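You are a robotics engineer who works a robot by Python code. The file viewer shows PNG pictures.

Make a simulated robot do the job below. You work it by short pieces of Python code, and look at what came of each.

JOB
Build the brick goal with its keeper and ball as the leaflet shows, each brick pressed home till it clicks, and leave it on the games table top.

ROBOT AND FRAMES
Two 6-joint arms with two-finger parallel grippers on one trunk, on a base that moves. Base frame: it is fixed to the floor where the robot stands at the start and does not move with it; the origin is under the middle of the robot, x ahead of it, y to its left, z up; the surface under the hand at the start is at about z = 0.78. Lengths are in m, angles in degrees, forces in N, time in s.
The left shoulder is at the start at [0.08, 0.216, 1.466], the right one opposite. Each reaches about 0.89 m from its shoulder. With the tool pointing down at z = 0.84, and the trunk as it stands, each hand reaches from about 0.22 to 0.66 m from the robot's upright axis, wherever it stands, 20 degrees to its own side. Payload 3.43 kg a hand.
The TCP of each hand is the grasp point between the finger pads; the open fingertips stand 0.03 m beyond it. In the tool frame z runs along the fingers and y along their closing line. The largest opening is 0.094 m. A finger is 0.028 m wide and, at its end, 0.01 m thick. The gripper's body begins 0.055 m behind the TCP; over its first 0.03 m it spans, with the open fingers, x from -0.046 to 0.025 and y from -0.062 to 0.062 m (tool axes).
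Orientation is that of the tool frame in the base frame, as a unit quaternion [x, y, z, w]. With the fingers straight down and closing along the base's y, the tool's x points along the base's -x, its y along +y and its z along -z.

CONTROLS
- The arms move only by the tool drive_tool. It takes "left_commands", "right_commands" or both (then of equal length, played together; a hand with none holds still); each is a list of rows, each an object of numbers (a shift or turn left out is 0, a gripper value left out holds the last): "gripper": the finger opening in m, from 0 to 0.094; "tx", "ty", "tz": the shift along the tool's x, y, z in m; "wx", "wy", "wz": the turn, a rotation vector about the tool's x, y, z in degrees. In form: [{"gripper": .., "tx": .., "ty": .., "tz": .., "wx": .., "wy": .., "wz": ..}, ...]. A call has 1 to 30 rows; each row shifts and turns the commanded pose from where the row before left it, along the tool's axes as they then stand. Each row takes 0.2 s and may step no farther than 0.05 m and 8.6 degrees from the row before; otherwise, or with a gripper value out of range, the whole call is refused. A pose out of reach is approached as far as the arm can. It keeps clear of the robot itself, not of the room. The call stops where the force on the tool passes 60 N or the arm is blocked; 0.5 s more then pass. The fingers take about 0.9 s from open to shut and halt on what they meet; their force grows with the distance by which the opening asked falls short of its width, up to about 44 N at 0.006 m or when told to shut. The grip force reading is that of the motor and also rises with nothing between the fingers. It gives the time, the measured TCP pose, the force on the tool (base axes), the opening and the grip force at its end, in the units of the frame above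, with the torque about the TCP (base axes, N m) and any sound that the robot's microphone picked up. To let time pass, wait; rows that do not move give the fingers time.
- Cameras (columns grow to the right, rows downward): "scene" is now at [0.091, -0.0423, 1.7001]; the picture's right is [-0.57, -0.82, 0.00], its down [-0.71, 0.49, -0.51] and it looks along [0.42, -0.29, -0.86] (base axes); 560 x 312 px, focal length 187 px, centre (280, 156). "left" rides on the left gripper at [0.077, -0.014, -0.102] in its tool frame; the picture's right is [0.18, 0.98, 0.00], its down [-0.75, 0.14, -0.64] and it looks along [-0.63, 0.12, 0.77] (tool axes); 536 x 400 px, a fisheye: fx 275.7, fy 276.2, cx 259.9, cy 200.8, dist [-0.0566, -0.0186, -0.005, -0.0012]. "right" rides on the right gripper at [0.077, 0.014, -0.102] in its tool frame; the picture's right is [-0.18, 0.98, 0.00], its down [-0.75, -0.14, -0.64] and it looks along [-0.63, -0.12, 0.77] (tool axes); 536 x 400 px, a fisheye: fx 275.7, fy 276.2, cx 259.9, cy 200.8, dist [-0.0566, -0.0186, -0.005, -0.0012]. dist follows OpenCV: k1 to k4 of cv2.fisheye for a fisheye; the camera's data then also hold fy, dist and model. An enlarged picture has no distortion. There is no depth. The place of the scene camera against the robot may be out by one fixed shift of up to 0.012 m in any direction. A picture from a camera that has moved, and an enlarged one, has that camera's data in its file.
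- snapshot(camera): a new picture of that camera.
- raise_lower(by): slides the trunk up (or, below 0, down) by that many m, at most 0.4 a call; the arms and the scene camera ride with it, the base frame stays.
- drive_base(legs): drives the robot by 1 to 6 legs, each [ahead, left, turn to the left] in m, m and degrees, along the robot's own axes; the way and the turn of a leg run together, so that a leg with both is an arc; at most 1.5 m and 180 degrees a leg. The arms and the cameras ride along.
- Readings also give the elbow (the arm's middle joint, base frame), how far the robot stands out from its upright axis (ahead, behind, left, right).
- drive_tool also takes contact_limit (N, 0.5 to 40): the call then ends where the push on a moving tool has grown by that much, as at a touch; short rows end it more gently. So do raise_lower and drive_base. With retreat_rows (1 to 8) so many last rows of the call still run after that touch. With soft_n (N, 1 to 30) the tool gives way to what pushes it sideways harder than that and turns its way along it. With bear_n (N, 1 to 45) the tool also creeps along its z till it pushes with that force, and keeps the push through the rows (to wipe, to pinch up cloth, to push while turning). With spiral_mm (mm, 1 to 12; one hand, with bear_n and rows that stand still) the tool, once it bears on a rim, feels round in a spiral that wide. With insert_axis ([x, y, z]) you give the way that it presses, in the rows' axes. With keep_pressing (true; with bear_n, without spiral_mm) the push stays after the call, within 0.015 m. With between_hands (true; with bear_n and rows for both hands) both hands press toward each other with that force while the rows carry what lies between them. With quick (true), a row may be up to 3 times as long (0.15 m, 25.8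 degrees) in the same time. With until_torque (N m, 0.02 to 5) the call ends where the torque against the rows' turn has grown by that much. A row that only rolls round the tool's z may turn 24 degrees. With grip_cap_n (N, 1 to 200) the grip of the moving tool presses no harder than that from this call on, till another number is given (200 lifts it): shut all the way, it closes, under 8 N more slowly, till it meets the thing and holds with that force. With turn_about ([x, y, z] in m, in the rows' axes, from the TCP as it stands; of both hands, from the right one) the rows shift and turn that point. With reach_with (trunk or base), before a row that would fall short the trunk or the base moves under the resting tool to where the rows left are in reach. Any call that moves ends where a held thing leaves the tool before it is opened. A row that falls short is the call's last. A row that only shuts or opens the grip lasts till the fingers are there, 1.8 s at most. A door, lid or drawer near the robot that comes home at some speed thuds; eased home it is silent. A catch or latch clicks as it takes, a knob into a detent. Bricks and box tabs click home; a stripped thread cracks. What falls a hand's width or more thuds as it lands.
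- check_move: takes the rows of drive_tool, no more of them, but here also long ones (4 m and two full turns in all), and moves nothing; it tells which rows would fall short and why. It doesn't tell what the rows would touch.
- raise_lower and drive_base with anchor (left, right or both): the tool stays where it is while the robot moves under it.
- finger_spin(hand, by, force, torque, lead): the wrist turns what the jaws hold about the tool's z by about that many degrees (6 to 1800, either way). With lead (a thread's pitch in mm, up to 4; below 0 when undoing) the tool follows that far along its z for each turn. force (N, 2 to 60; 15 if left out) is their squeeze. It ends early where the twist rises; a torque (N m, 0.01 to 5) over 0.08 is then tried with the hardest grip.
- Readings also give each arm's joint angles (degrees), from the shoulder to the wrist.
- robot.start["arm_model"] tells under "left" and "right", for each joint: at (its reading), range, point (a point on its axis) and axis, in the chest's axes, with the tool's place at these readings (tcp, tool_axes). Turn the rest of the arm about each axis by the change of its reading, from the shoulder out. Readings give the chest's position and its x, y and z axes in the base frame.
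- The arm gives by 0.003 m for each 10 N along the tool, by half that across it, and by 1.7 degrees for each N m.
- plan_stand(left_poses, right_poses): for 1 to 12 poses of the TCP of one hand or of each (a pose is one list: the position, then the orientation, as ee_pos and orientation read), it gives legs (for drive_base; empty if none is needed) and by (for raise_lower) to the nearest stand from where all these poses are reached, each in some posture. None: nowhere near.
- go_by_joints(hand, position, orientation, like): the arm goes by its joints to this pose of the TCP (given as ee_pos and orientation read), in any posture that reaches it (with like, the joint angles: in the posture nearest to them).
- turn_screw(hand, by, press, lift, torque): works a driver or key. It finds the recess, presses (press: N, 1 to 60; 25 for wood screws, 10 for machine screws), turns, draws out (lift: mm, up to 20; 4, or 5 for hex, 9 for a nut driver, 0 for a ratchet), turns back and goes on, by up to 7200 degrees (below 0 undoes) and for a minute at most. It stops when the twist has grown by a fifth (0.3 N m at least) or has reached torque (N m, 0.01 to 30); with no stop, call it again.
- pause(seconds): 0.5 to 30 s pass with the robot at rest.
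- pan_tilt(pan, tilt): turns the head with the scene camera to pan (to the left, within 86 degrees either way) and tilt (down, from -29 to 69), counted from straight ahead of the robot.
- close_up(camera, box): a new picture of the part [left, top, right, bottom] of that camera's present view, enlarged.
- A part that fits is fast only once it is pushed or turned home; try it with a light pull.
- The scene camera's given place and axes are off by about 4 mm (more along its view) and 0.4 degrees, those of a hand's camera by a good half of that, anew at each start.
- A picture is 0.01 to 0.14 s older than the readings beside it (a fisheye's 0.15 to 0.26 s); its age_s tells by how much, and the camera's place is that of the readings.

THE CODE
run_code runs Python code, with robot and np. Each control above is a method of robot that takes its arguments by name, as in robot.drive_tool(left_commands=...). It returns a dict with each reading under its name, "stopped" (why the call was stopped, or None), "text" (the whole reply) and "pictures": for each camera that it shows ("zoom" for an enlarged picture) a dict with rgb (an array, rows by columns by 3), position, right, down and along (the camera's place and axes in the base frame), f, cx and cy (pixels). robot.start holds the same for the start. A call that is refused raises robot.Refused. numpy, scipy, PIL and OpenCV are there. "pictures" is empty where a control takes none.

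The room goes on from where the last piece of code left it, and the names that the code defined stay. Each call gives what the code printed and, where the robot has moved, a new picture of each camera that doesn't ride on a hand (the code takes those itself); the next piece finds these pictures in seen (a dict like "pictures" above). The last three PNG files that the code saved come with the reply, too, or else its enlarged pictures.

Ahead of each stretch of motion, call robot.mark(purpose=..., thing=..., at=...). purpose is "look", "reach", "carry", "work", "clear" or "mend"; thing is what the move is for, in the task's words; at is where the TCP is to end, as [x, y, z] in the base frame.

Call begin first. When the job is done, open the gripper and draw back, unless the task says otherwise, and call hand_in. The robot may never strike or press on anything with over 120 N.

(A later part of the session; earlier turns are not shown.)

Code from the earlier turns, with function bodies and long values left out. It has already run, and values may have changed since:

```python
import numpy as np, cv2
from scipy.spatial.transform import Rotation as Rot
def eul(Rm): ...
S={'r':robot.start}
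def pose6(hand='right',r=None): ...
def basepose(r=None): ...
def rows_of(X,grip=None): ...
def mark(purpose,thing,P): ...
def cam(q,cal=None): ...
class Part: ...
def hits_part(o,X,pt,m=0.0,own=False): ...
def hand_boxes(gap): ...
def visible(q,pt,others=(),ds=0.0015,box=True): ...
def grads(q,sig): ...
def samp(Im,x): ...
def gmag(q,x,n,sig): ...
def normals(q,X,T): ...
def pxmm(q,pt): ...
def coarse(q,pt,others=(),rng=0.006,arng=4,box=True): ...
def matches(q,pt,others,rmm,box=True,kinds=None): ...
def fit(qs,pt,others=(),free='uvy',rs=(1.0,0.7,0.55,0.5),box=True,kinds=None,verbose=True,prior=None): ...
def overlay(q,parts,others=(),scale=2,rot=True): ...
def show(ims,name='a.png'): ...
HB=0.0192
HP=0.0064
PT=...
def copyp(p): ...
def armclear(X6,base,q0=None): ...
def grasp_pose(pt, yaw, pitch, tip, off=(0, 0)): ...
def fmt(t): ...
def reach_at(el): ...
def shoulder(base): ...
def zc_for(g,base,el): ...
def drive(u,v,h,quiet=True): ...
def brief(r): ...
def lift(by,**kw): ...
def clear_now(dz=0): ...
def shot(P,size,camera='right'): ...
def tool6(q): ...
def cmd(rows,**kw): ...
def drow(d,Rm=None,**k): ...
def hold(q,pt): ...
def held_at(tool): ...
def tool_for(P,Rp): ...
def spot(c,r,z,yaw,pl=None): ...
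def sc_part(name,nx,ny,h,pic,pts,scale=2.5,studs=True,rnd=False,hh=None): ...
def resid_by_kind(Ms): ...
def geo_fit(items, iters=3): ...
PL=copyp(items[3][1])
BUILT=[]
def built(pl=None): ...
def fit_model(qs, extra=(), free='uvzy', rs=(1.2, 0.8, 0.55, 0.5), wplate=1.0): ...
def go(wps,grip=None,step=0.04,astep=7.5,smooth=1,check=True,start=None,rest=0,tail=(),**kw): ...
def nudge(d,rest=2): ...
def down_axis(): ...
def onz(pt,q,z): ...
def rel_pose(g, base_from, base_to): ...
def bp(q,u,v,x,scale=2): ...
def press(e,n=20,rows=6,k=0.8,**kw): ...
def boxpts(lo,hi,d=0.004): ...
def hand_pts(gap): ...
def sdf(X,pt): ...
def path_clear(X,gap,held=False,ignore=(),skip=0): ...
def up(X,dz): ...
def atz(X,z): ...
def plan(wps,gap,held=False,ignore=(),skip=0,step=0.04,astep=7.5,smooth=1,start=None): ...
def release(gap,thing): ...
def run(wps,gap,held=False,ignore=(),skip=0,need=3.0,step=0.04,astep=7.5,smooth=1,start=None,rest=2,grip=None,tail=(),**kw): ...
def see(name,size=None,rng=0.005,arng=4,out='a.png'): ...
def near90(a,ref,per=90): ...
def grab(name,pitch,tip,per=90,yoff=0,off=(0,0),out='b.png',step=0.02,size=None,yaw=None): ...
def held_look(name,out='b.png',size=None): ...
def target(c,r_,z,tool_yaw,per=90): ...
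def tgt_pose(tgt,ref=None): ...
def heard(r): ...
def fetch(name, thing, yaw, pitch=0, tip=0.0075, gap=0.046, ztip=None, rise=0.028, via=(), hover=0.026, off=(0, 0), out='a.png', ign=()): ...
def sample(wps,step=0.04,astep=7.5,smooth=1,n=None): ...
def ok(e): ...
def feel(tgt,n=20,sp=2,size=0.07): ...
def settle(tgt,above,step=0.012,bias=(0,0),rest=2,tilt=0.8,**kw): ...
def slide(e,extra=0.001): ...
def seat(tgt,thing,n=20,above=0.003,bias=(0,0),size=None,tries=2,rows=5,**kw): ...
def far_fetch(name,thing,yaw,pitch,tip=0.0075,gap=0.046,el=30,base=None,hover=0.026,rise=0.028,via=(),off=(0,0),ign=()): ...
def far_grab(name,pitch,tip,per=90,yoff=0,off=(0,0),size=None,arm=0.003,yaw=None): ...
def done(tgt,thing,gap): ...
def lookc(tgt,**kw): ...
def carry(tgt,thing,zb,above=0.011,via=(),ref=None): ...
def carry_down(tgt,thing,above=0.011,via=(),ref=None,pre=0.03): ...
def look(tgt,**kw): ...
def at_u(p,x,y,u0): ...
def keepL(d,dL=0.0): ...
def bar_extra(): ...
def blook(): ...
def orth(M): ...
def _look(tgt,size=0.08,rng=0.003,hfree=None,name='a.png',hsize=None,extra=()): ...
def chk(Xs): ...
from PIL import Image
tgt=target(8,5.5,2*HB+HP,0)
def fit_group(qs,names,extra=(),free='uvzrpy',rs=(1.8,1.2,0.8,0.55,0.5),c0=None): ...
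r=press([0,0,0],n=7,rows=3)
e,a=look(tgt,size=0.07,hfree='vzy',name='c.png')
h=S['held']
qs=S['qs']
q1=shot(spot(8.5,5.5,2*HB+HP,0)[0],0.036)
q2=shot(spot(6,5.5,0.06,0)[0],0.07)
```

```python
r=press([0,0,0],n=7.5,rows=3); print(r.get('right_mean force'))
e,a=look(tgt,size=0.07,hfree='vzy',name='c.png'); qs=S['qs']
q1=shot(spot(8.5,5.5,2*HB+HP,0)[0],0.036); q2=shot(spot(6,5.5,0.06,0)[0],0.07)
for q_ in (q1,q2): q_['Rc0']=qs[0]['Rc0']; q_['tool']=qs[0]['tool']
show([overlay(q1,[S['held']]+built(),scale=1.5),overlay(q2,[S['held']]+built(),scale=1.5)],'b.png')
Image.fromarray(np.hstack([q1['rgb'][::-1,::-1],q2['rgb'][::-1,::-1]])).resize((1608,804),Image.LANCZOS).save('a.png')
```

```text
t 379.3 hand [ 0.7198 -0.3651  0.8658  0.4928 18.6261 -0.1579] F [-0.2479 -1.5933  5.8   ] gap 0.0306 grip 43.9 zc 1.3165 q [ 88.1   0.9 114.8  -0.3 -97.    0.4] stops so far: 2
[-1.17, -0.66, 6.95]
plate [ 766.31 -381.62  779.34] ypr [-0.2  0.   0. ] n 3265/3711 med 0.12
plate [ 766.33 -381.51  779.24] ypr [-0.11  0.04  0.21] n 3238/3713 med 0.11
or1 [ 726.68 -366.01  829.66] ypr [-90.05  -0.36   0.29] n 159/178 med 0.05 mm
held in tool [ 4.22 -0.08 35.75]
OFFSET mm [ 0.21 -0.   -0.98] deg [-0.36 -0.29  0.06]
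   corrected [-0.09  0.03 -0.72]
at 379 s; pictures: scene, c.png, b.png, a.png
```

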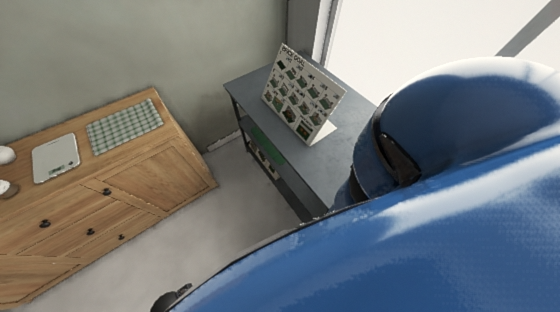

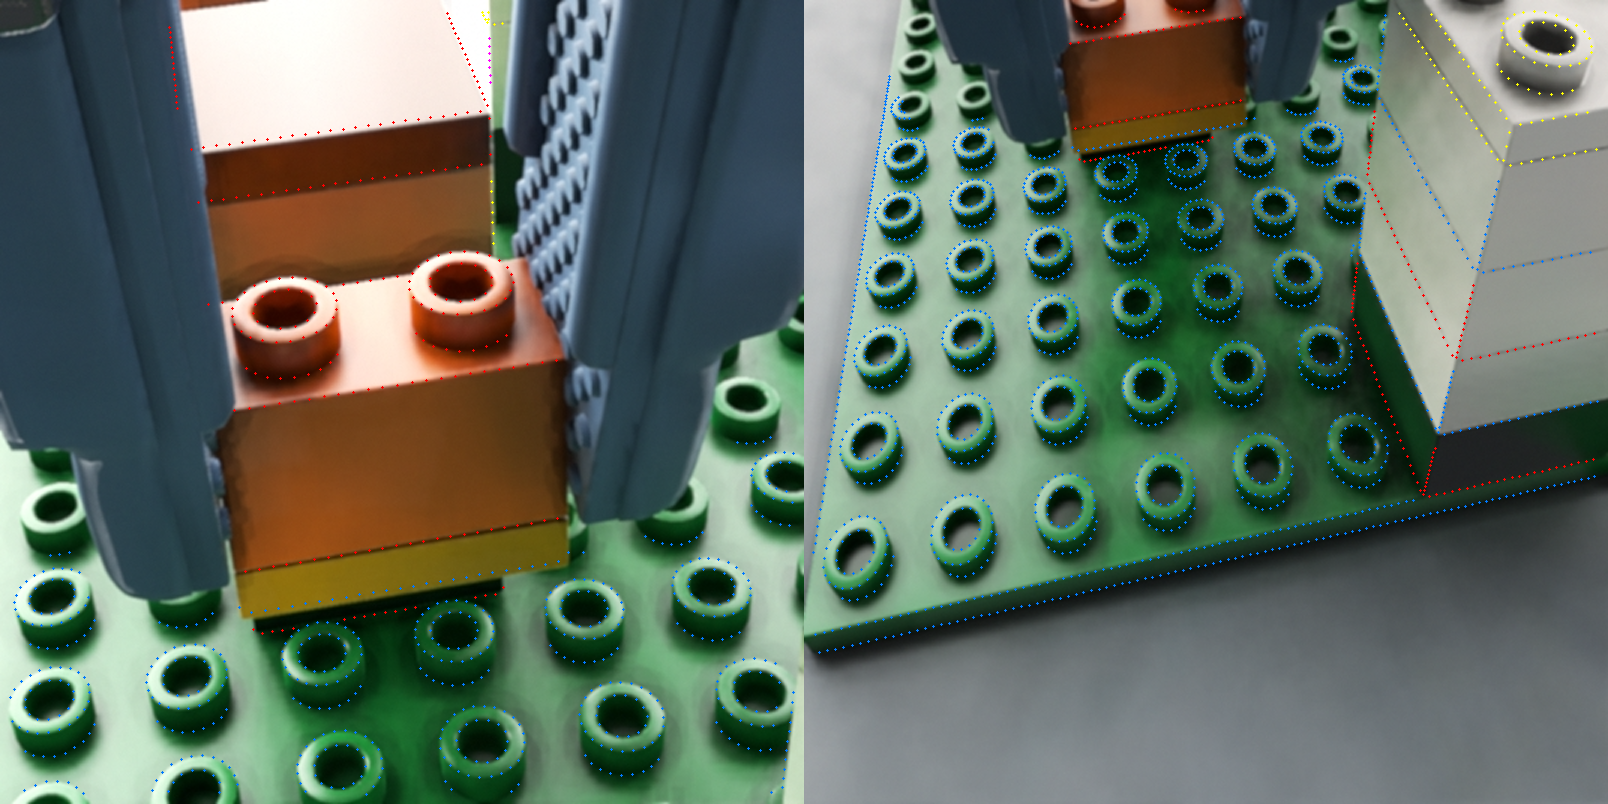

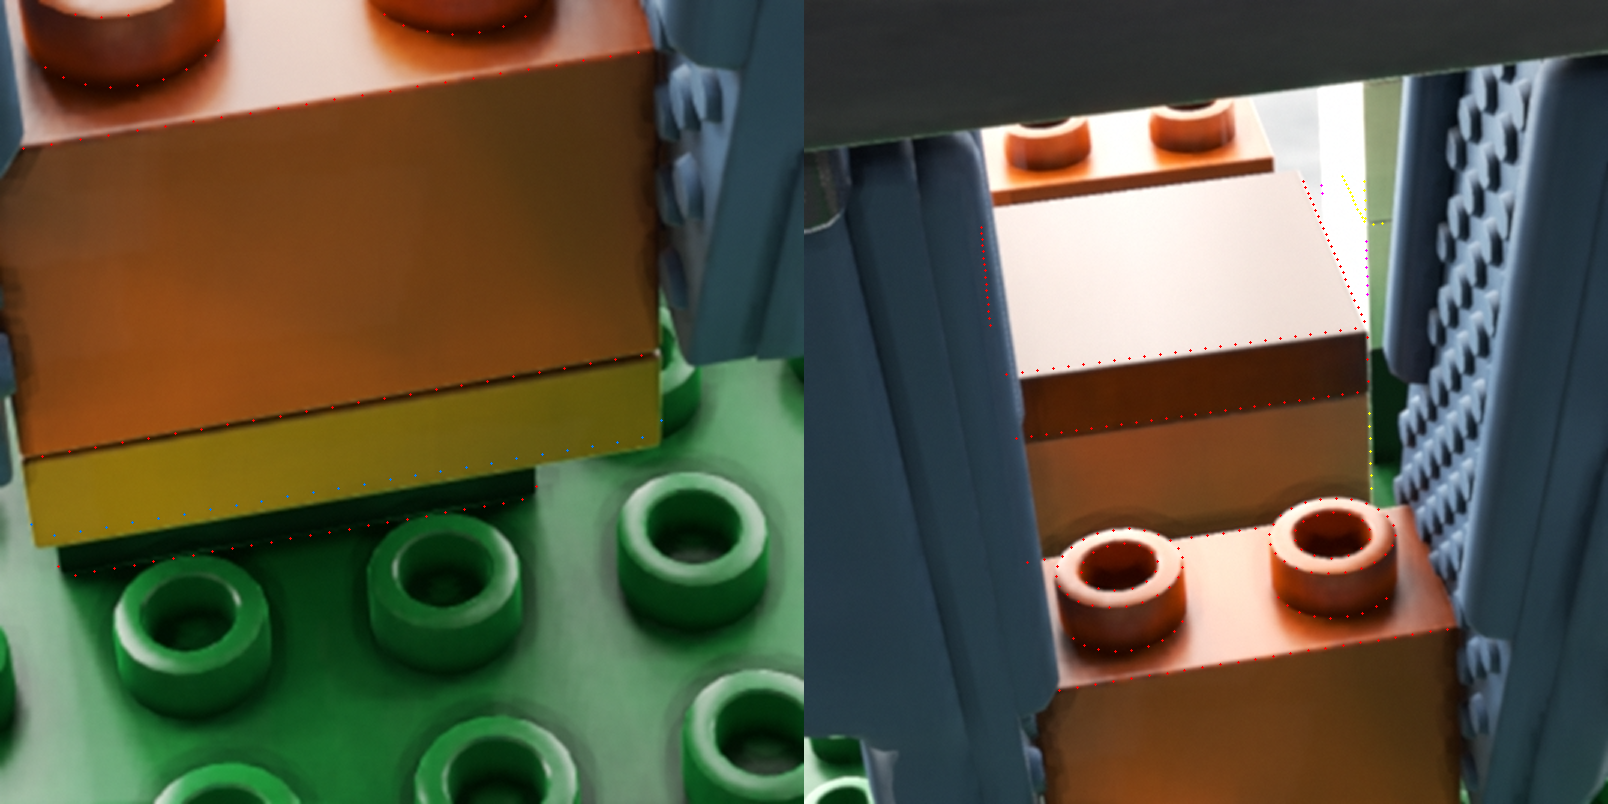

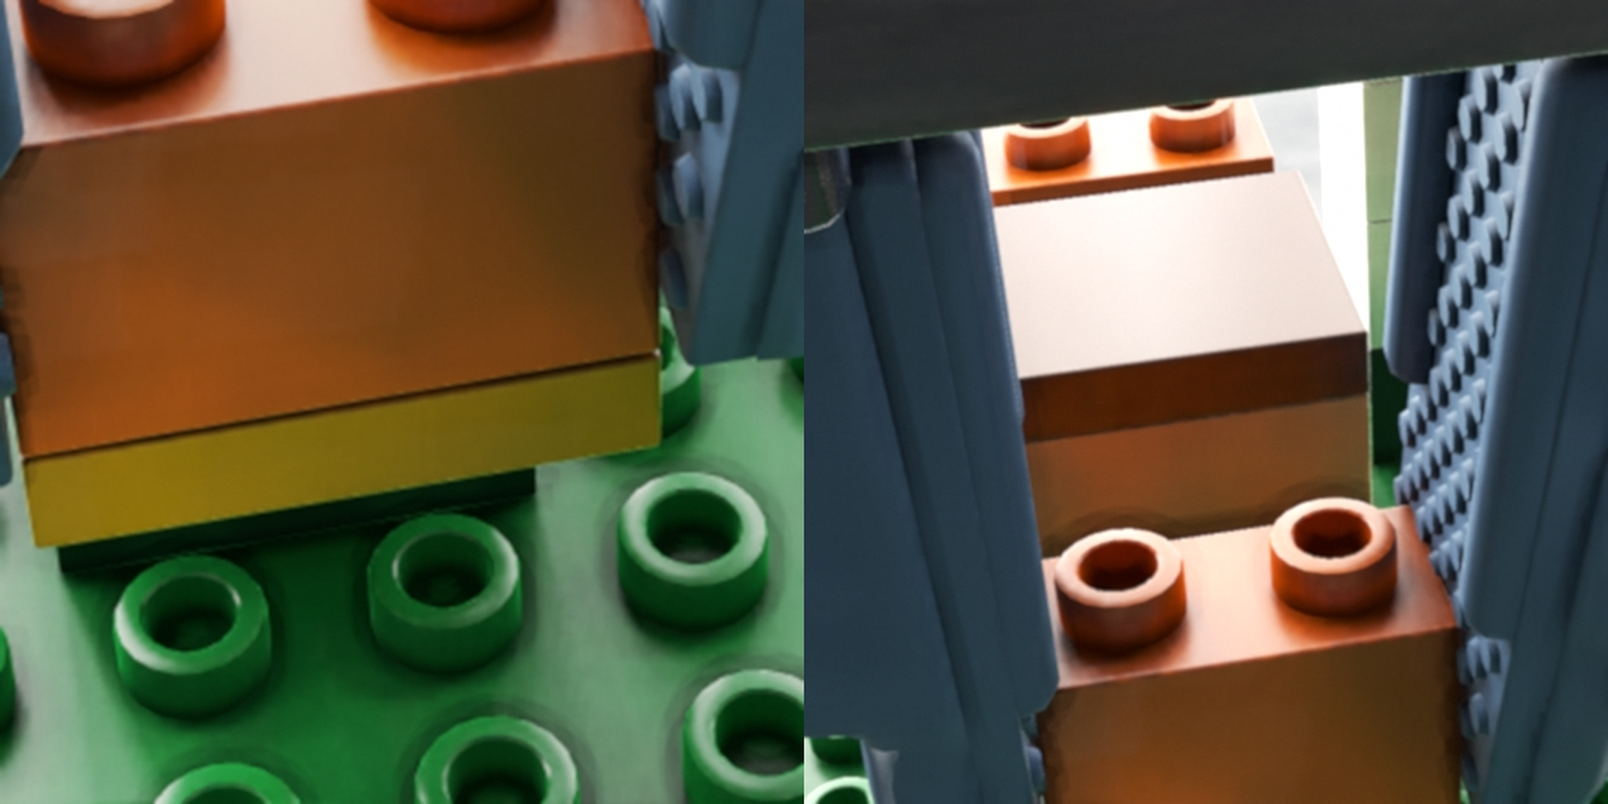

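```python
P,Rm=S['q']['tool']; P0=S['held'].P; Rc=Rot.from_euler('xy',[0.4,-0.3],degrees=True).as_matrix()
row=rows_of(np.array([np.r_[P,eul(Rm)],np.r_[Rc@(P-P0)+P0,eul(Rc@Rm)]])); print(row)
r=cmd(row+[dict(tx=0.0)]*3,bear_n=9,insert_axis=down_axis()); print(r.get('right_mean force'))
e,a=look(tgt,size=0.07,hfree='vzy',name='c.png'); qs=S['qs']
q1=shot(spot(8.5,5.5,2*HB+HP,0)[0],0.036); q2=shot(spot(6,5.5,0.06,0)[0],0.07)
for q_ in (q1,q2): q_['Rc0']=qs[0]['Rc0']; q_['tool']=qs[0]['tool']
show([overlay(q1,built(),scale=1.5),overlay(q2,built(),scale=1.5)],'c.png')
```

```text
[{'tx': 0.0001894293411161168, 'ty': -0.00024405616250116016, 'tz': -2.156503976929663e-05, 'wx': -0.37634988404894665, 'wy': -0.30339680734916885, 'wz': 0.12771365050495823}]
  t 380.3 hand [ 0.7195 -0.3654  0.8654  0.1793 19.1536  0.2266] F [-1.2365 -0.6863  9.5   ] gap 0.0306 grip 43.9 zc 1.3174 q [ 88.4   0.6 114.8   0.2 -96.3   0.4] heard: pop stops so far: 2
[-2.36, -0.21, 8.24]
plate [ 766.99 -382.62  780.81] ypr [-0.22  0.    0.  ] n 3191/3681 med 0.12
plate [ 767.21 -382.53  780.78] ypr [-0.14 -0.26  0.14] n 3209/3692 med 0.11
or1 [ 726.63 -366.81  830.2 ] ypr [-90.12   0.05   0.57] n 158/178 med 0.05 mm
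held in tool [ 4.22 -0.07 35.75]
OFFSET mm [ 0.1   0.02 -1.14] deg [ 0.05 -0.57  0.02]
   corrected [-0.2   0.05 -0.88]
at 380 s; pictures: scene, c.png
```

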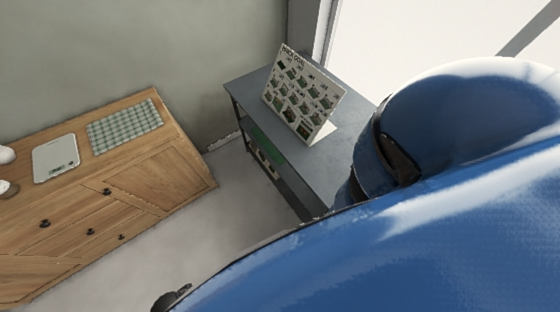

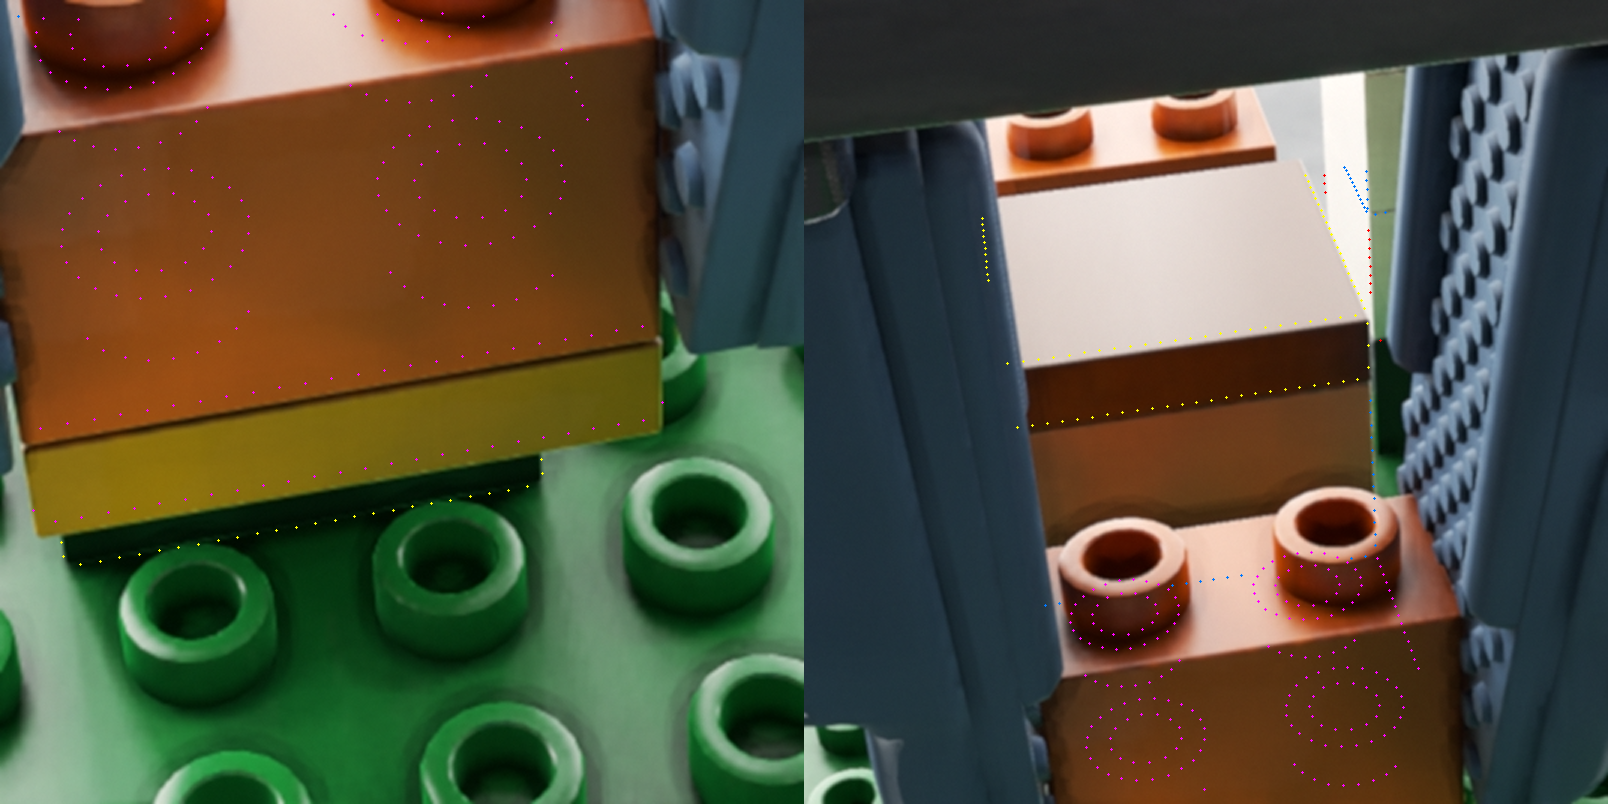

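```python
mark('mend','second orange 1x2 brick (glove)',pose6())
P,Rm=S['q']['tool']; P0=S['held'].P+np.array([0.008,0,0]); Rc=Rot.from_euler('y',-0.6,degrees=True).as_matrix()
X1=np.r_[Rc@(P-P0)+P0,eul(Rc@Rm)]; X2=np.r_[Rc@Rc@(P-P0)+P0,eul(Rc@Rc@Rm)]
rows=rows_of(np.array([np.r_[P,eul(Rm)],X1,X2]))
r=cmd([dict(tx=0.0)]+rows+[dict(tx=0.0)]*2,bear_n=4,insert_axis=down_axis()); print(r.get('right_mean force'),r['right_torque'])
def seamlook():
    e,a=look(tgt,size=0.07,hfree='vzy',name='c.png'); qs=S['qs']
    q1=shot(spot(8.5,5.5,2*HB+HP,0)[0],0.036); q2=shot(spot(6,5.5,0.06,0)[0],0.07)
    for q_ in (q1,q2): q_['Rc0']=qs[0]['Rc0']; q_['tool']=qs[0]['tool']
    show([overlay(q1,[S['held']]+built(),scale=1.5),overlay(q2,[S['held']]+built(),scale=1.5)],'c.png')
seamlook()
```

```text
t 381.5 hand [ 0.7194 -0.3649  0.8637  0.1709 19.9909  0.1459] F [-0.6675  0.0662  4.2   ] gap 0.0306 grip 44.2 zc 1.3159 q [ 88.4  -0.1 115.5   0.1 -95.5   0.4] stops so far: 2
[-0.29, -0.26, 3.31] [-0.02, -0.01, -0.04]
plate [ 767.25 -382.7   779.41] ypr [-0.19  0.    0.  ] n 3277/3723 med 0.12
plate [ 767.36 -382.61  779.32] ypr [-0.12 -0.07  0.15] n 3246/3730 med 0.11
or1 [ 727.34 -366.89  829.09] ypr [-90.29  -0.04   1.46] n 159/178 med 0.05 mm
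held in tool [ 4.22 -0.06 35.76]
OFFSET mm [ 0.14  0.04 -1.31] deg [-0.05 -1.46 -0.17]
   corrected [-0.16  0.07 -1.06]
at 382 s; pictures: scene, c.png
```

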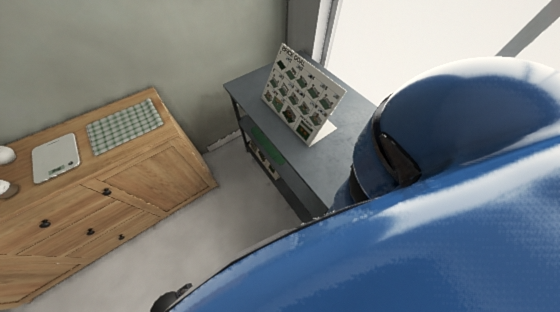

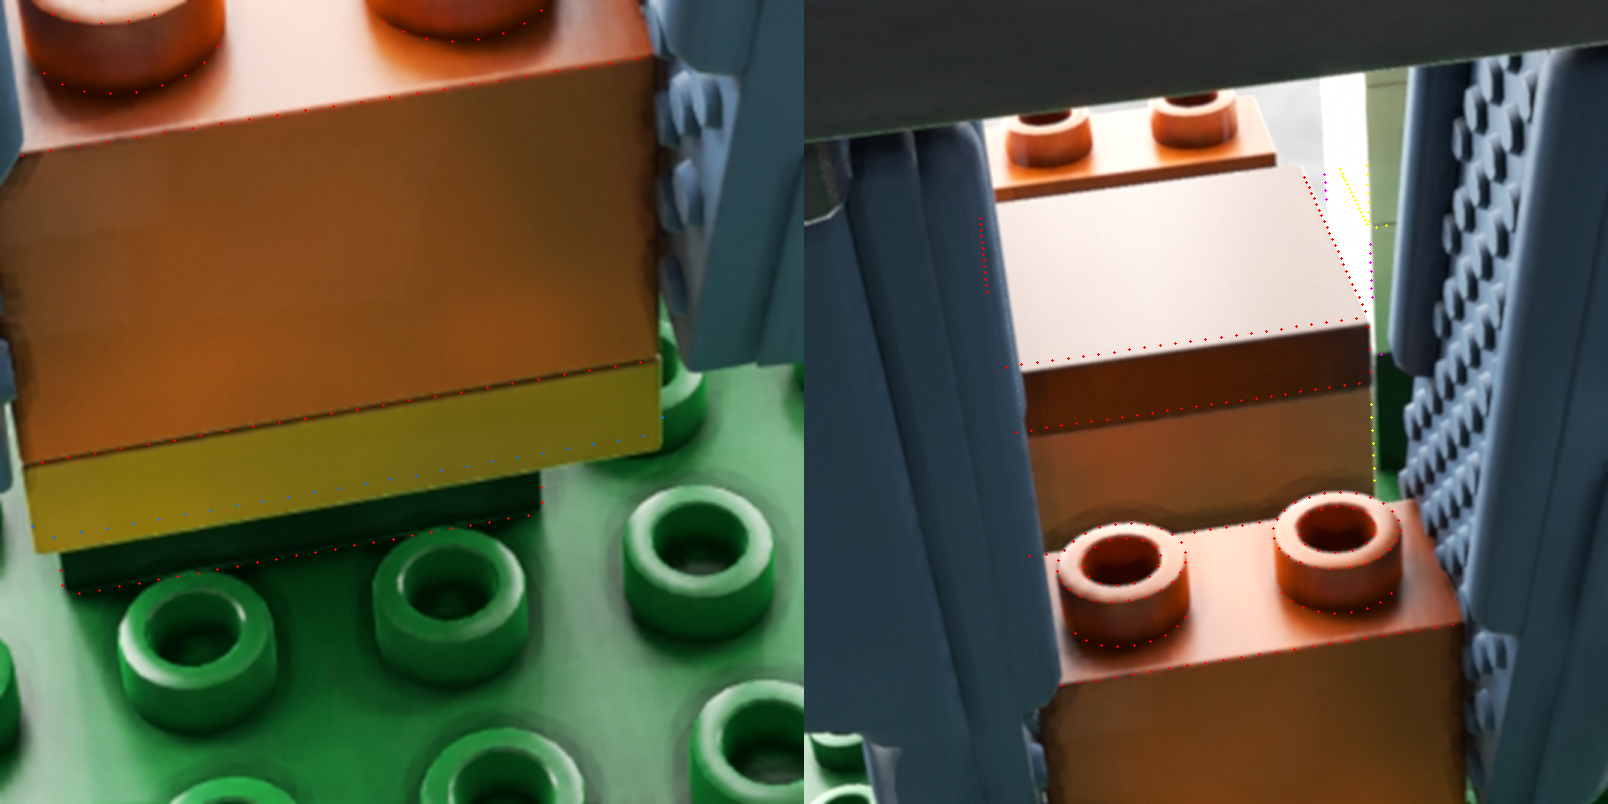

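```python
BUILT.append((copyp(S['held']),)+tuple(tgt)); mark('clear','second orange 1x2 brick (glove)',up(pose6(),0.05))
cmd([dict(tx=0.0)]*2,bear_n=1,insert_axis=down_axis()); cmd([dict(gripper=0.034)]); S['pre']=[]
lift(0.05)
H0=np.r_[spot(5.5,5.5,3*HB+2*HP,0)[0]+[0,0,0.03],PL.ypr()[0]-90,0,0]; print(H0,fmt(armclear(up(H0,0.02),basepose())))
p=pose6(); w=[np.r_[H0[:2]+[-0.01,0.012],0.916,-60,6,0],up(H0,0.012)]
print(plan(w,0.034),plan(w,0.0))
```

```text
t 382.1 hand [ 0.7195 -0.3648  0.8638  0.1709 19.9909  0.1459] F [0.4314 0.2718 0.5   ] gap 0.0306 grip 43.5 zc 1.3158 q [ 88.3   0.  115.5   0.1 -95.5   0.5] stops so far: 2
  t 382.8 hand [ 0.7195 -0.3648  0.8635  0.1709 19.9909  0.1459] F [-0.338  -0.2361  0.7   ] gap 0.0336 grip 0.1 zc 1.3159 q [ 88.4   0.  115.5   0.1 -95.6   0.4] stops so far: 2
  t 384.0 hand [ 0.7189 -0.3662  0.914   0.1709 19.9909  0.1459] F [-0.0747 -1.206  -0.2   ] gap 0.0336 grip 0.0 zc 1.3659 q [ 88.4   0.  115.4   0.1 -95.6   0.4] stops so far: 2
[  0.7672  -0.367    0.886  -90.121    0.       0.    ] q [  89.   18.   93.   -0. -111.   91.] err 0.0000 {'fore': 0.333, 'upper': 0.388, 'wrist': 0.339, 'hand': 0.24}
  rows 15 clear [(11.3, 'bar'), (11.6, 'tile'), (14.4, 'tan'), (15.7, 'or1')]
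  rows 15 clear [(11.5, 'tile'), (13.8, 'tan'), (18.2, 'bar'), (27.2, 'or1')]
11.3 11.5
at 384 s; pictures: scene
```

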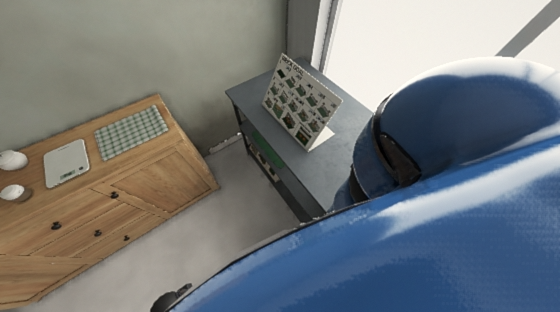

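```python
mark('mend','keeper (press its joints home)',H0)
run(w,0.034,grip=lambda i,n:0.0,rest=3)
def model_look(pts,name='a.png',groups=()):
    qp=shot(spot(5.5,7.5,0,0)[0],0.13); qs=[qp]+[shot(P_,s_) for P_,s_ in pts]
    sv=list(BUILT); BUILT[:]=[b_ for b_ in sv if b_[0].name not in ('pl6','tan','tile','or1','or2')]
    K=[p_ for p_ in [copyp(b_[0]) for b_ in sv] ]
    try:
        keep=[]
        for b_ in sv:
            if b_[0].name in ('pl6','tan','tile','or1','or2'):
                p_=copyp(b_[0]); p_.P,p_.R=spot(*b_[1:]); keep.append(p_)
        coarse(qp,PL,keep+built(),rng=0.004,arng=0.6); fit_model(qs,keep,rs=(1.2,0.8)); fit_model(qs,keep,free='uvzrpy',rs=(0.7,0.5,0.5))
    finally: BUILT[:]=sv
    o=cam(qp)[0]; PL.R=orth(PL.R); Rz=Rot.from_euler('z',PL.ypr()[0],degrees=True).as_matrix(); Rf=Rz@PL.R.T; PL.P=Rf@(PL.P-o)+o; PL.R=Rz
    for q_ in qs: q_['Rc0']=Rf@q_['Rc0']; q_['tool']=(Rf@(q_['tool'][0]-o)+o,Rf@q_['tool'][1])
    S['q']=qp; S['qs']=qs; return qs
qs=model_look([(spot(5.5,6.5,0.04,0)[0],0.11),(spot(5.5,6.5,0.028,0)[0],0.05)])
B2,Rt,tt=fit_group(qs[1:],['pl6','tan','tile','or2','or1'])
_=fit_group(qs[1:],['yel'],free='uzp')
show([overlay(qs[1],built()+[PL],scale=1.5),overlay(qs[2],built()+[PL],scale=1.5)],'a.png')
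Image.fromarray(np.hstack([qs[1]['rgb'][::-1,::-1],qs[2]['rgb'][::-1,::-1]])).resize((1608,804),Image.LANCZOS).save('b.png')
```

```text
rows 15 clear [(11.3, 'bar'), (11.6, 'tile'), (14.4, 'tan'), (15.7, 'or1')]
  t 387.7 hand [  0.7673  -0.368    0.898  -89.8766  -0.2245  -0.1235] F [0.  0.  0.2] gap 0.0000 grip 34.3 zc 1.3660 q [  88.6   17.9   91.6    0.3 -109.6   90.4] stops so far: 2
plate [ 766.97 -380.57  779.52] ypr [0.22 0.   0.  ] n 5553/6462 med 0.10
plate [ 766.98 -380.6   779.65] ypr [ 0.24 -0.11 -0.22] n 5584/6454 med 0.10
['pl6', 'tan', 'tile', 'or2', 'or1'] shift mm [-0.41 -0.06  0.3 ] rot [ 0.41 -1.08 -0.53] n 1211 med 0.11
['yel'] shift mm [-0.29  0.    0.3 ] rot [ 0.   -0.97  0.  ] n 124 med 0.05
at 388 s; pictures: scene, a.png, b.png
```

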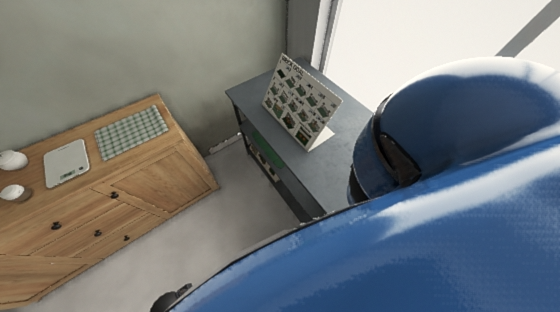

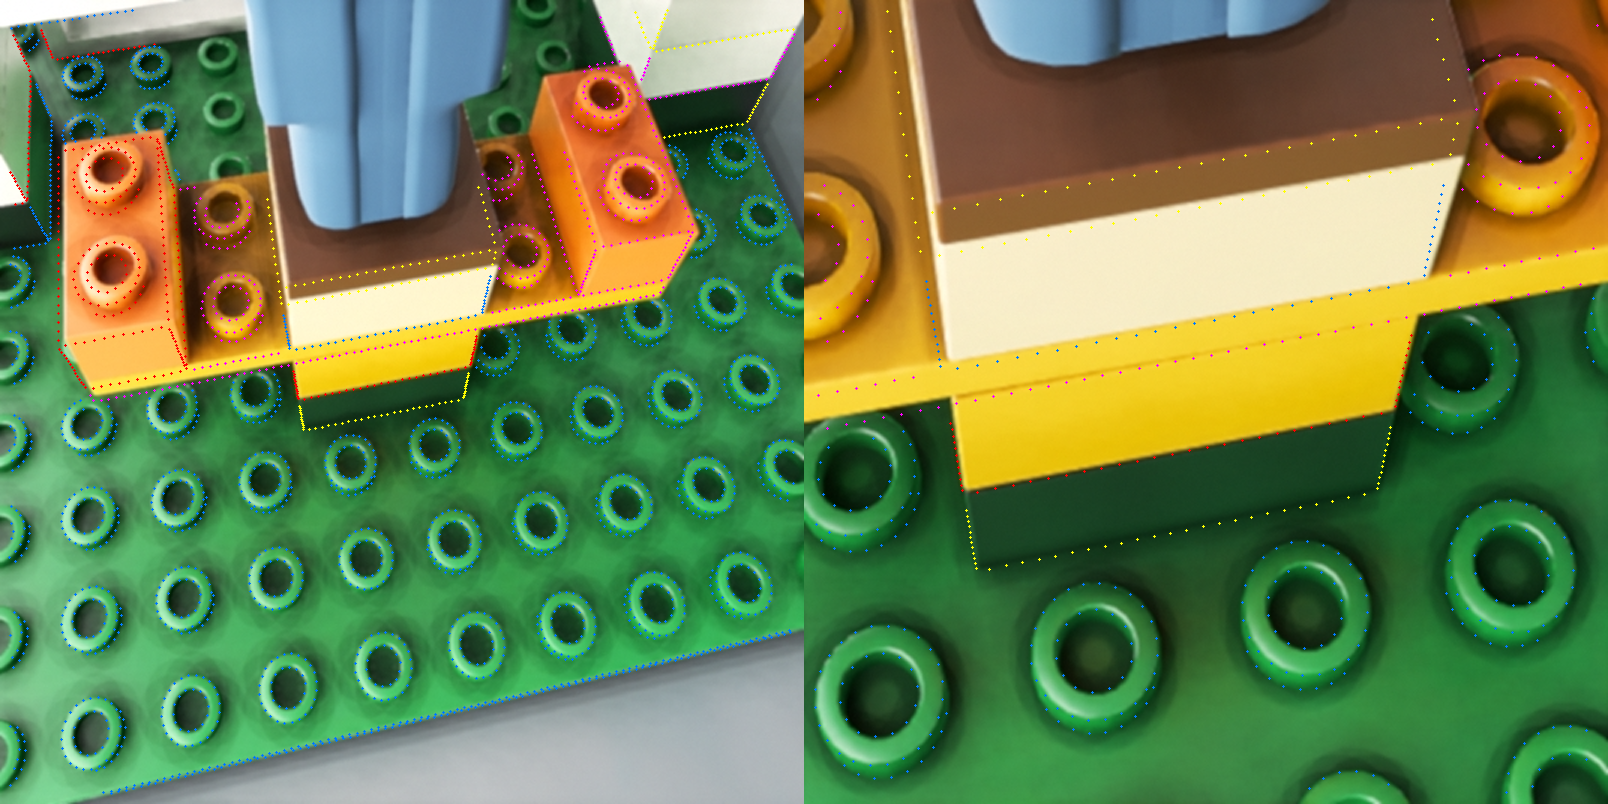

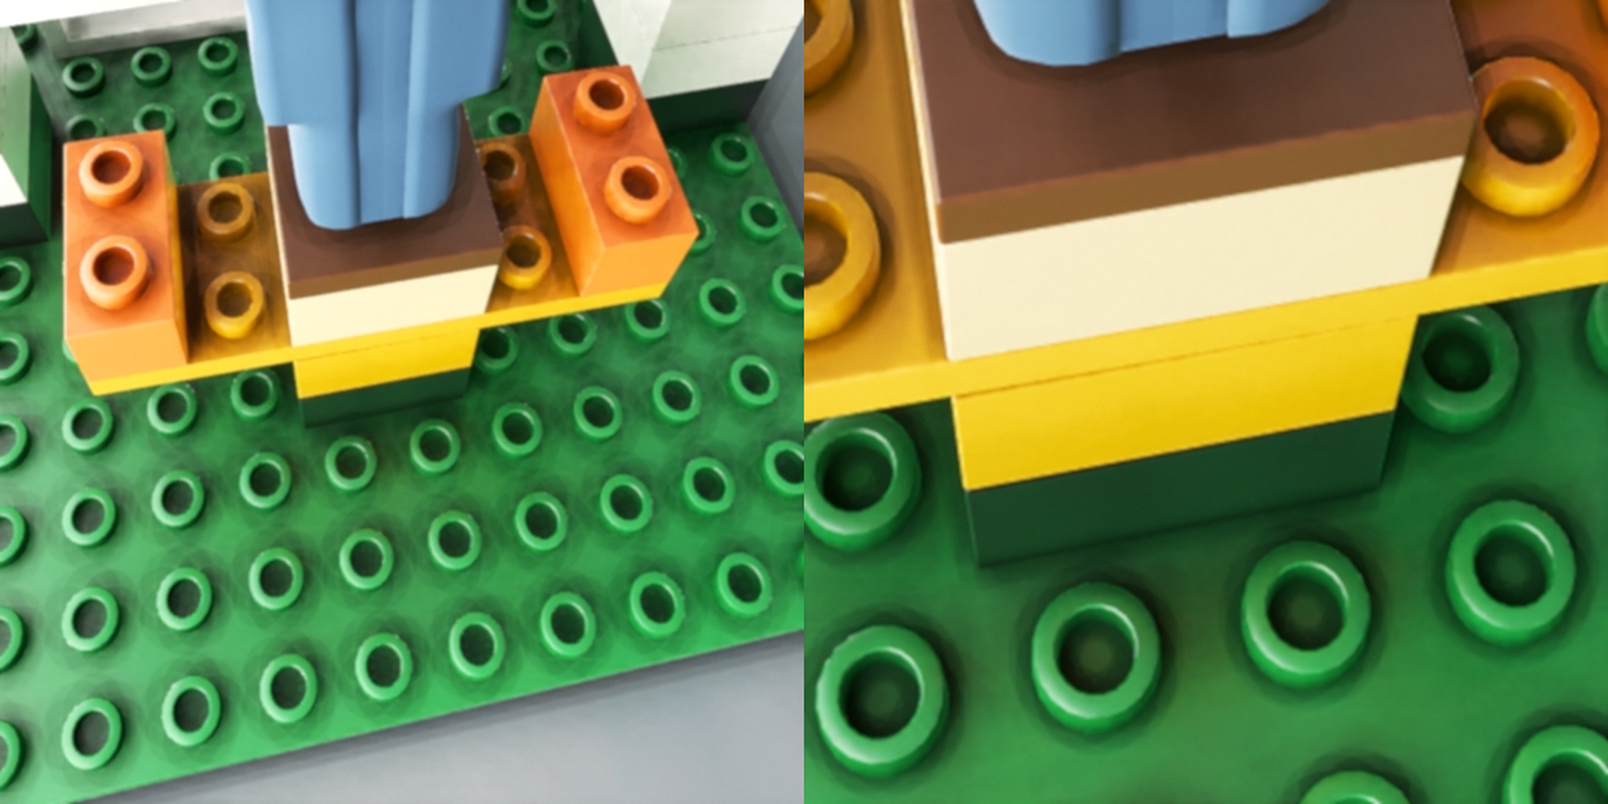

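```python
t6=tool6(S['q']); C=spot(5.5,5.5,3*HB+2*HP,0)[0]; d=C+[0.0005,0,0.03+0.003]-t6[:3]; print(t6,np.round(d*1000,1))
Rm=S['q']['tool'][1]
cmd([drow(d/2,Rm)]*2)
r=cmd([dict(tx=0.0)]*8,bear_n=25,insert_axis=down_axis()); print(r.get('right_mean force'),r['right_torque'])
qs=model_look([(spot(5.5,6.5,0.04,0)[0],0.11),(spot(5.5,6.5,0.028,0)[0],0.05)])
B2,Rt,tt=fit_group(qs[1:],['pl6','tan','tile','or2','or1'])
_=fit_group(qs[1:],['yel'],free='uzp')
show([overlay(qs[1],built()+[PL],scale=1.5),overlay(qs[2],built()+[PL],scale=1.5)],'a.png')
```

```text
[  0.7672  -0.3646   0.8979 -89.8445  -0.3959  -0.1901] [-0.2  0.8 -8.8]
  t 388.4 hand [  0.7666  -0.3657   0.8894 -89.8769  -0.1953  -0.2829] F [-0.2225  0.0221  0.5   ] gap 0.0000 grip 34.9 zc 1.3660 q [  88.4   17.5   90.4    0.2 -108.2   90.5] stops so far: 2
  t 390.2 hand [  0.7688  -0.3643   0.886  -89.8749  -0.3414   0.5141] F [ 0.4671  0.1784 22.7   ] gap 0.0000 grip 34.2 zc 1.3661 q [  88.3   17.6   89.5    0.2 -106.6   90.5] heard: click stops so far: 2
[0.19, 0.33, 19.11] [-0.01, 0.0, -0.03]
plate [ 767.48 -382.7   779.15] ypr [0.22 0.   0.  ] n 5284/6057 med 0.10
plate [ 767.49 -382.74  779.3 ] ypr [ 0.23 -0.06 -0.23] n 5312/6026 med 0.10
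['pl6', 'tan', 'tile', 'or2', 'or1'] shift mm [-0.12 -0.12 -0.06] rot [ 0.43  0.1  -0.24] n 1020 med 0.09
['yel'] shift mm [-0.03  0.    0.19] rot [ 0.   -0.16  0.  ] n 118 med 0.04
at 390 s; pictures: scene, a.png
```

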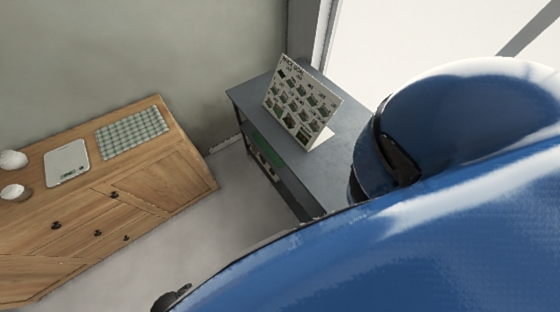

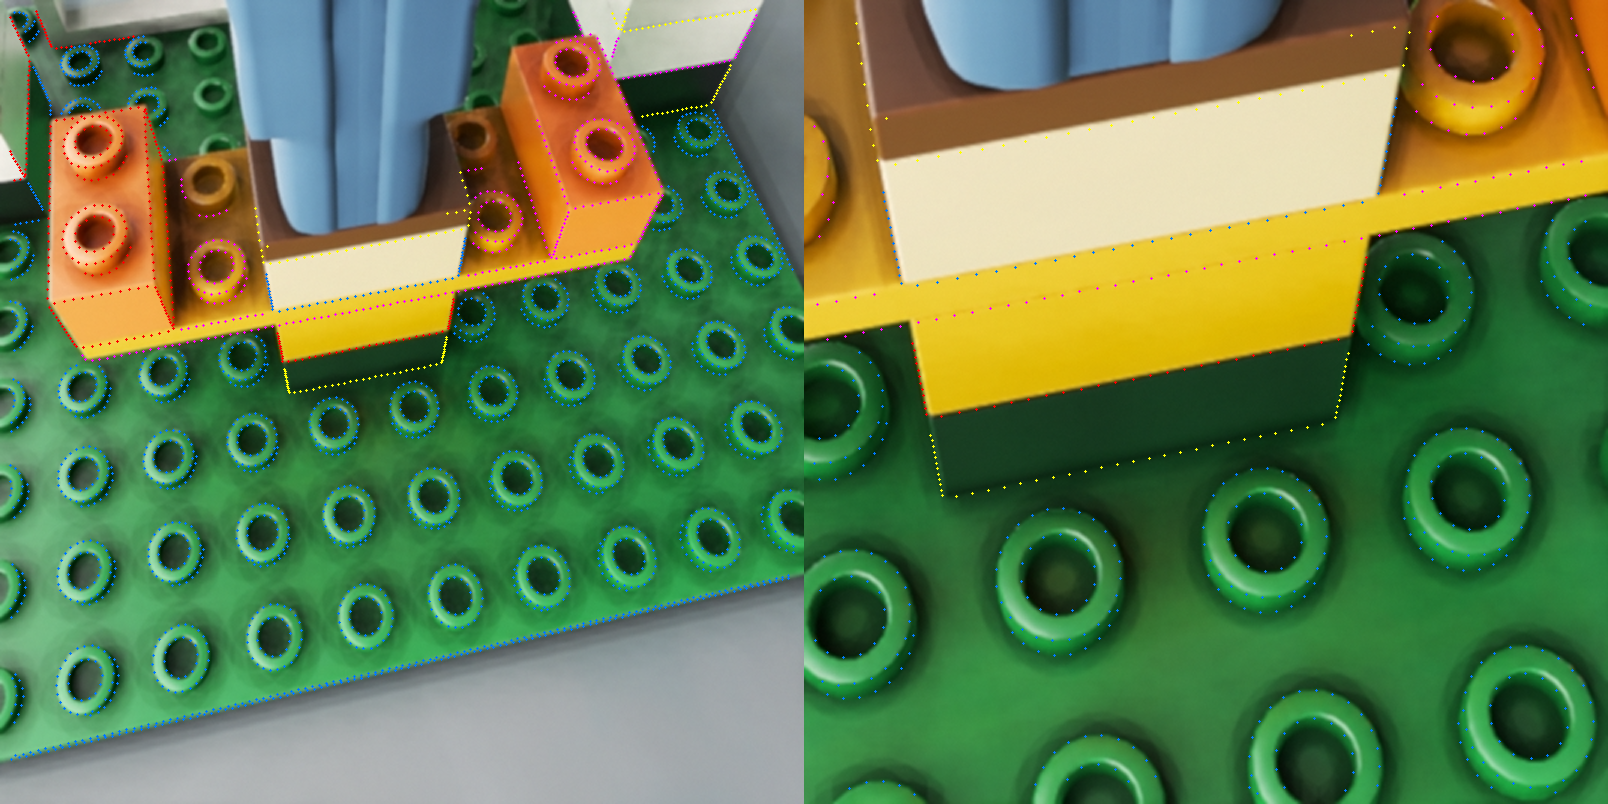

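```python
g=grasp_pose(PT['ball'],5,12,0.0068); b=basepose(); print(g,fmt(armclear(g,b)))
mark('reach','white round brick (ball)',g); p=pose6()
w=[up(p,0.022),np.array([0.83,-0.315,0.905,-45,6,0]),np.r_[g[:2]+[-0.008,0],0.868,0,11.5,0],up(g,0.026)]
run(w,0.034,skip=0.012,need=3,grip=lambda i,n:0.034 if i>=2 else None,rest=3)
pt=see('ball',size=0.05)
```

```text
[ 0.9123 -0.2905  0.8181  5.     12.      0.    ] q [ 81.  41.  38.  -1. -67.   3.] err 0.0000 {'fore': 0.28, 'upper': 0.332, 'wrist': 0.314, 'hand': 0.272}
  rows 17 clear [(12.9, 'tile'), (15.2, 'tan'), (16.0, 'ball'), (16.2, 'or2')]
  t 394.3 hand [ 0.9103 -0.292   0.8328  4.9509 11.4808 -0.015 ] F [-0.192  0.783  0.3  ] gap 0.0339 grip 0.1 zc 1.3651 q [ 81.3  38.1  45.8  -0.5 -72.5   2.8] stops so far: 2
ball [ 917.85 -290.63  777.88] ypr [0. 0. 0.] n 127/133 med 0.11 mm
at 394 s; pictures: scene, a.png
```

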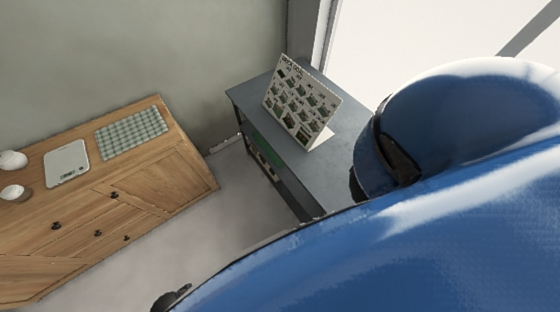

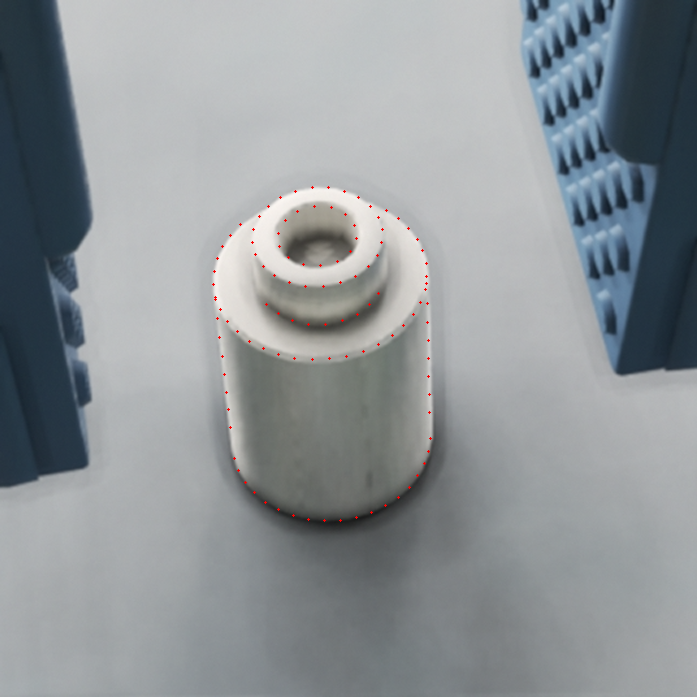

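```python
pt=PT['ball']; onz(pt,S['q'],0.7791); fit(S['q'],pt,free='uv'); print(tool6(S['q']))
grab('ball',12,0.0072,yaw=5,size=0.05)
```

```text
ball [ 916.76 -290.6   779.1 ] ypr [0. 0. 0.] n 124/133 med 0.10 mm
[ 0.9106 -0.2913  0.8319  5.0188 11.4508  0.0376]
  rows 4 clear [(6.5, 'table'), (8.5, 'ball'), (42.1, 'plate'), (43.4, 'bar')]
  t 396.4 hand [ 0.9103 -0.2913  0.8163  4.8545 11.8497 -0.1852] F [-0.6234  0.5112 -0.3   ] gap 0.0142 grip 44.2 zc 1.3651 q [ 81.2  39.3  40.7  -0.9 -68.3   3.2] stops so far: 2
ball [ 918.62 -291.1   778.81] ypr [0. 0. 0.] n 74/87 med 0.11 mm
held in tool [ 1.5  -0.16 39.48]
  tool [ 0.912  -0.2914  0.8178  5.0419 11.8308 -0.1792]
at 396 s; pictures: scene, b.png
```

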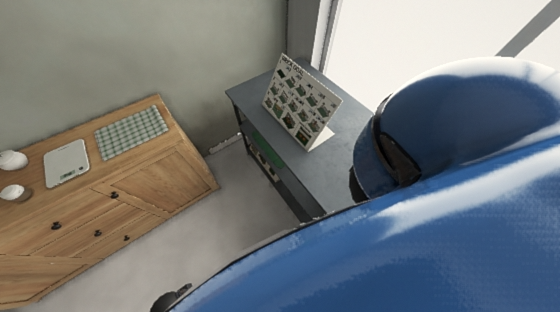

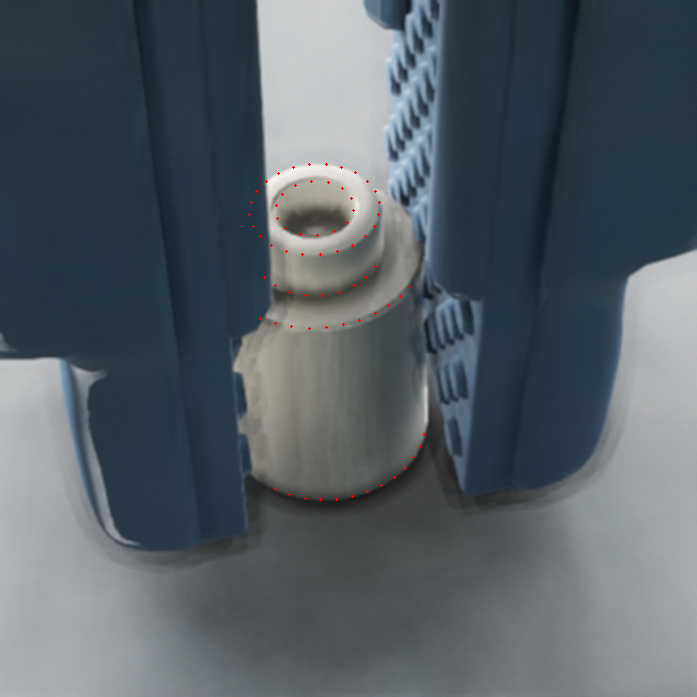

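```python
S['H']=(np.array([0.002,0.00005,0.0386]),S['H'][1]); S['rb']=0.0002
tgt=target(8,9,0,-90); X=tgt_pose(tgt); print(tgt,X,fmt(armclear(X,basepose()))); mark('carry','white round brick (ball)',X); p=pose6()
run([up(p,0.026),X+np.array([0.04,0.014,0.02,18,0,0]),X+np.array([0,0,0.017,0,0,0]),up(X,0.011)],S['r']['right_finger_gap'],held=True,skip=0.012,step=0.035,rest=3)
S['back']=0.0
e,a=look(tgt,rng=0.006,size=0.06,hfree='uv')
```

```text
(8, 9, 0, -90.0) [  0.7265  -0.3041   0.8235 -84.7256  11.8308  -0.1792] q [  74.   11.   86.  -12. -100.   98.] err 0.0000 {'fore': 0.229, 'upper': 0.384, 'wrist': 0.229, 'hand': 0.163}
  rows 17 clear [(6.9, 'plate'), (11.0, 'table'), (28.1, 'pl6'), (28.3, 'yel')]
  t 400.5 hand [  0.7268  -0.3048   0.8348 -84.2178  11.7754   0.0895] F [0.1953 0.6098 0.6   ] gap 0.0142 grip 43.9 zc 1.3651 q [  74.4   11.5   88.2  -12.  -101.3   96.8] stops so far: 2
plate [ 766.6  -380.57  778.47] ypr [0.36 0.   0.  ] n 1518/1670 med 0.16
plate [ 766.65 -380.58  778.62] ypr [ 0.43 -0.13 -0.15] n 1494/1668 med 0.14
ball [ 728.93 -309.62  795.07] ypr [-89.27   0.1    0.09] n 73/88 med 0.10 mm
held in tool [ 2.04 -0.04 38.59]
OFFSET mm [ 3.15 -1.09 10.57] deg [ 0.1  -0.09  0.3 ]
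   corrected [ 3.15 -0.97 10.73]
at 401 s; pictures: scene, a.png
```

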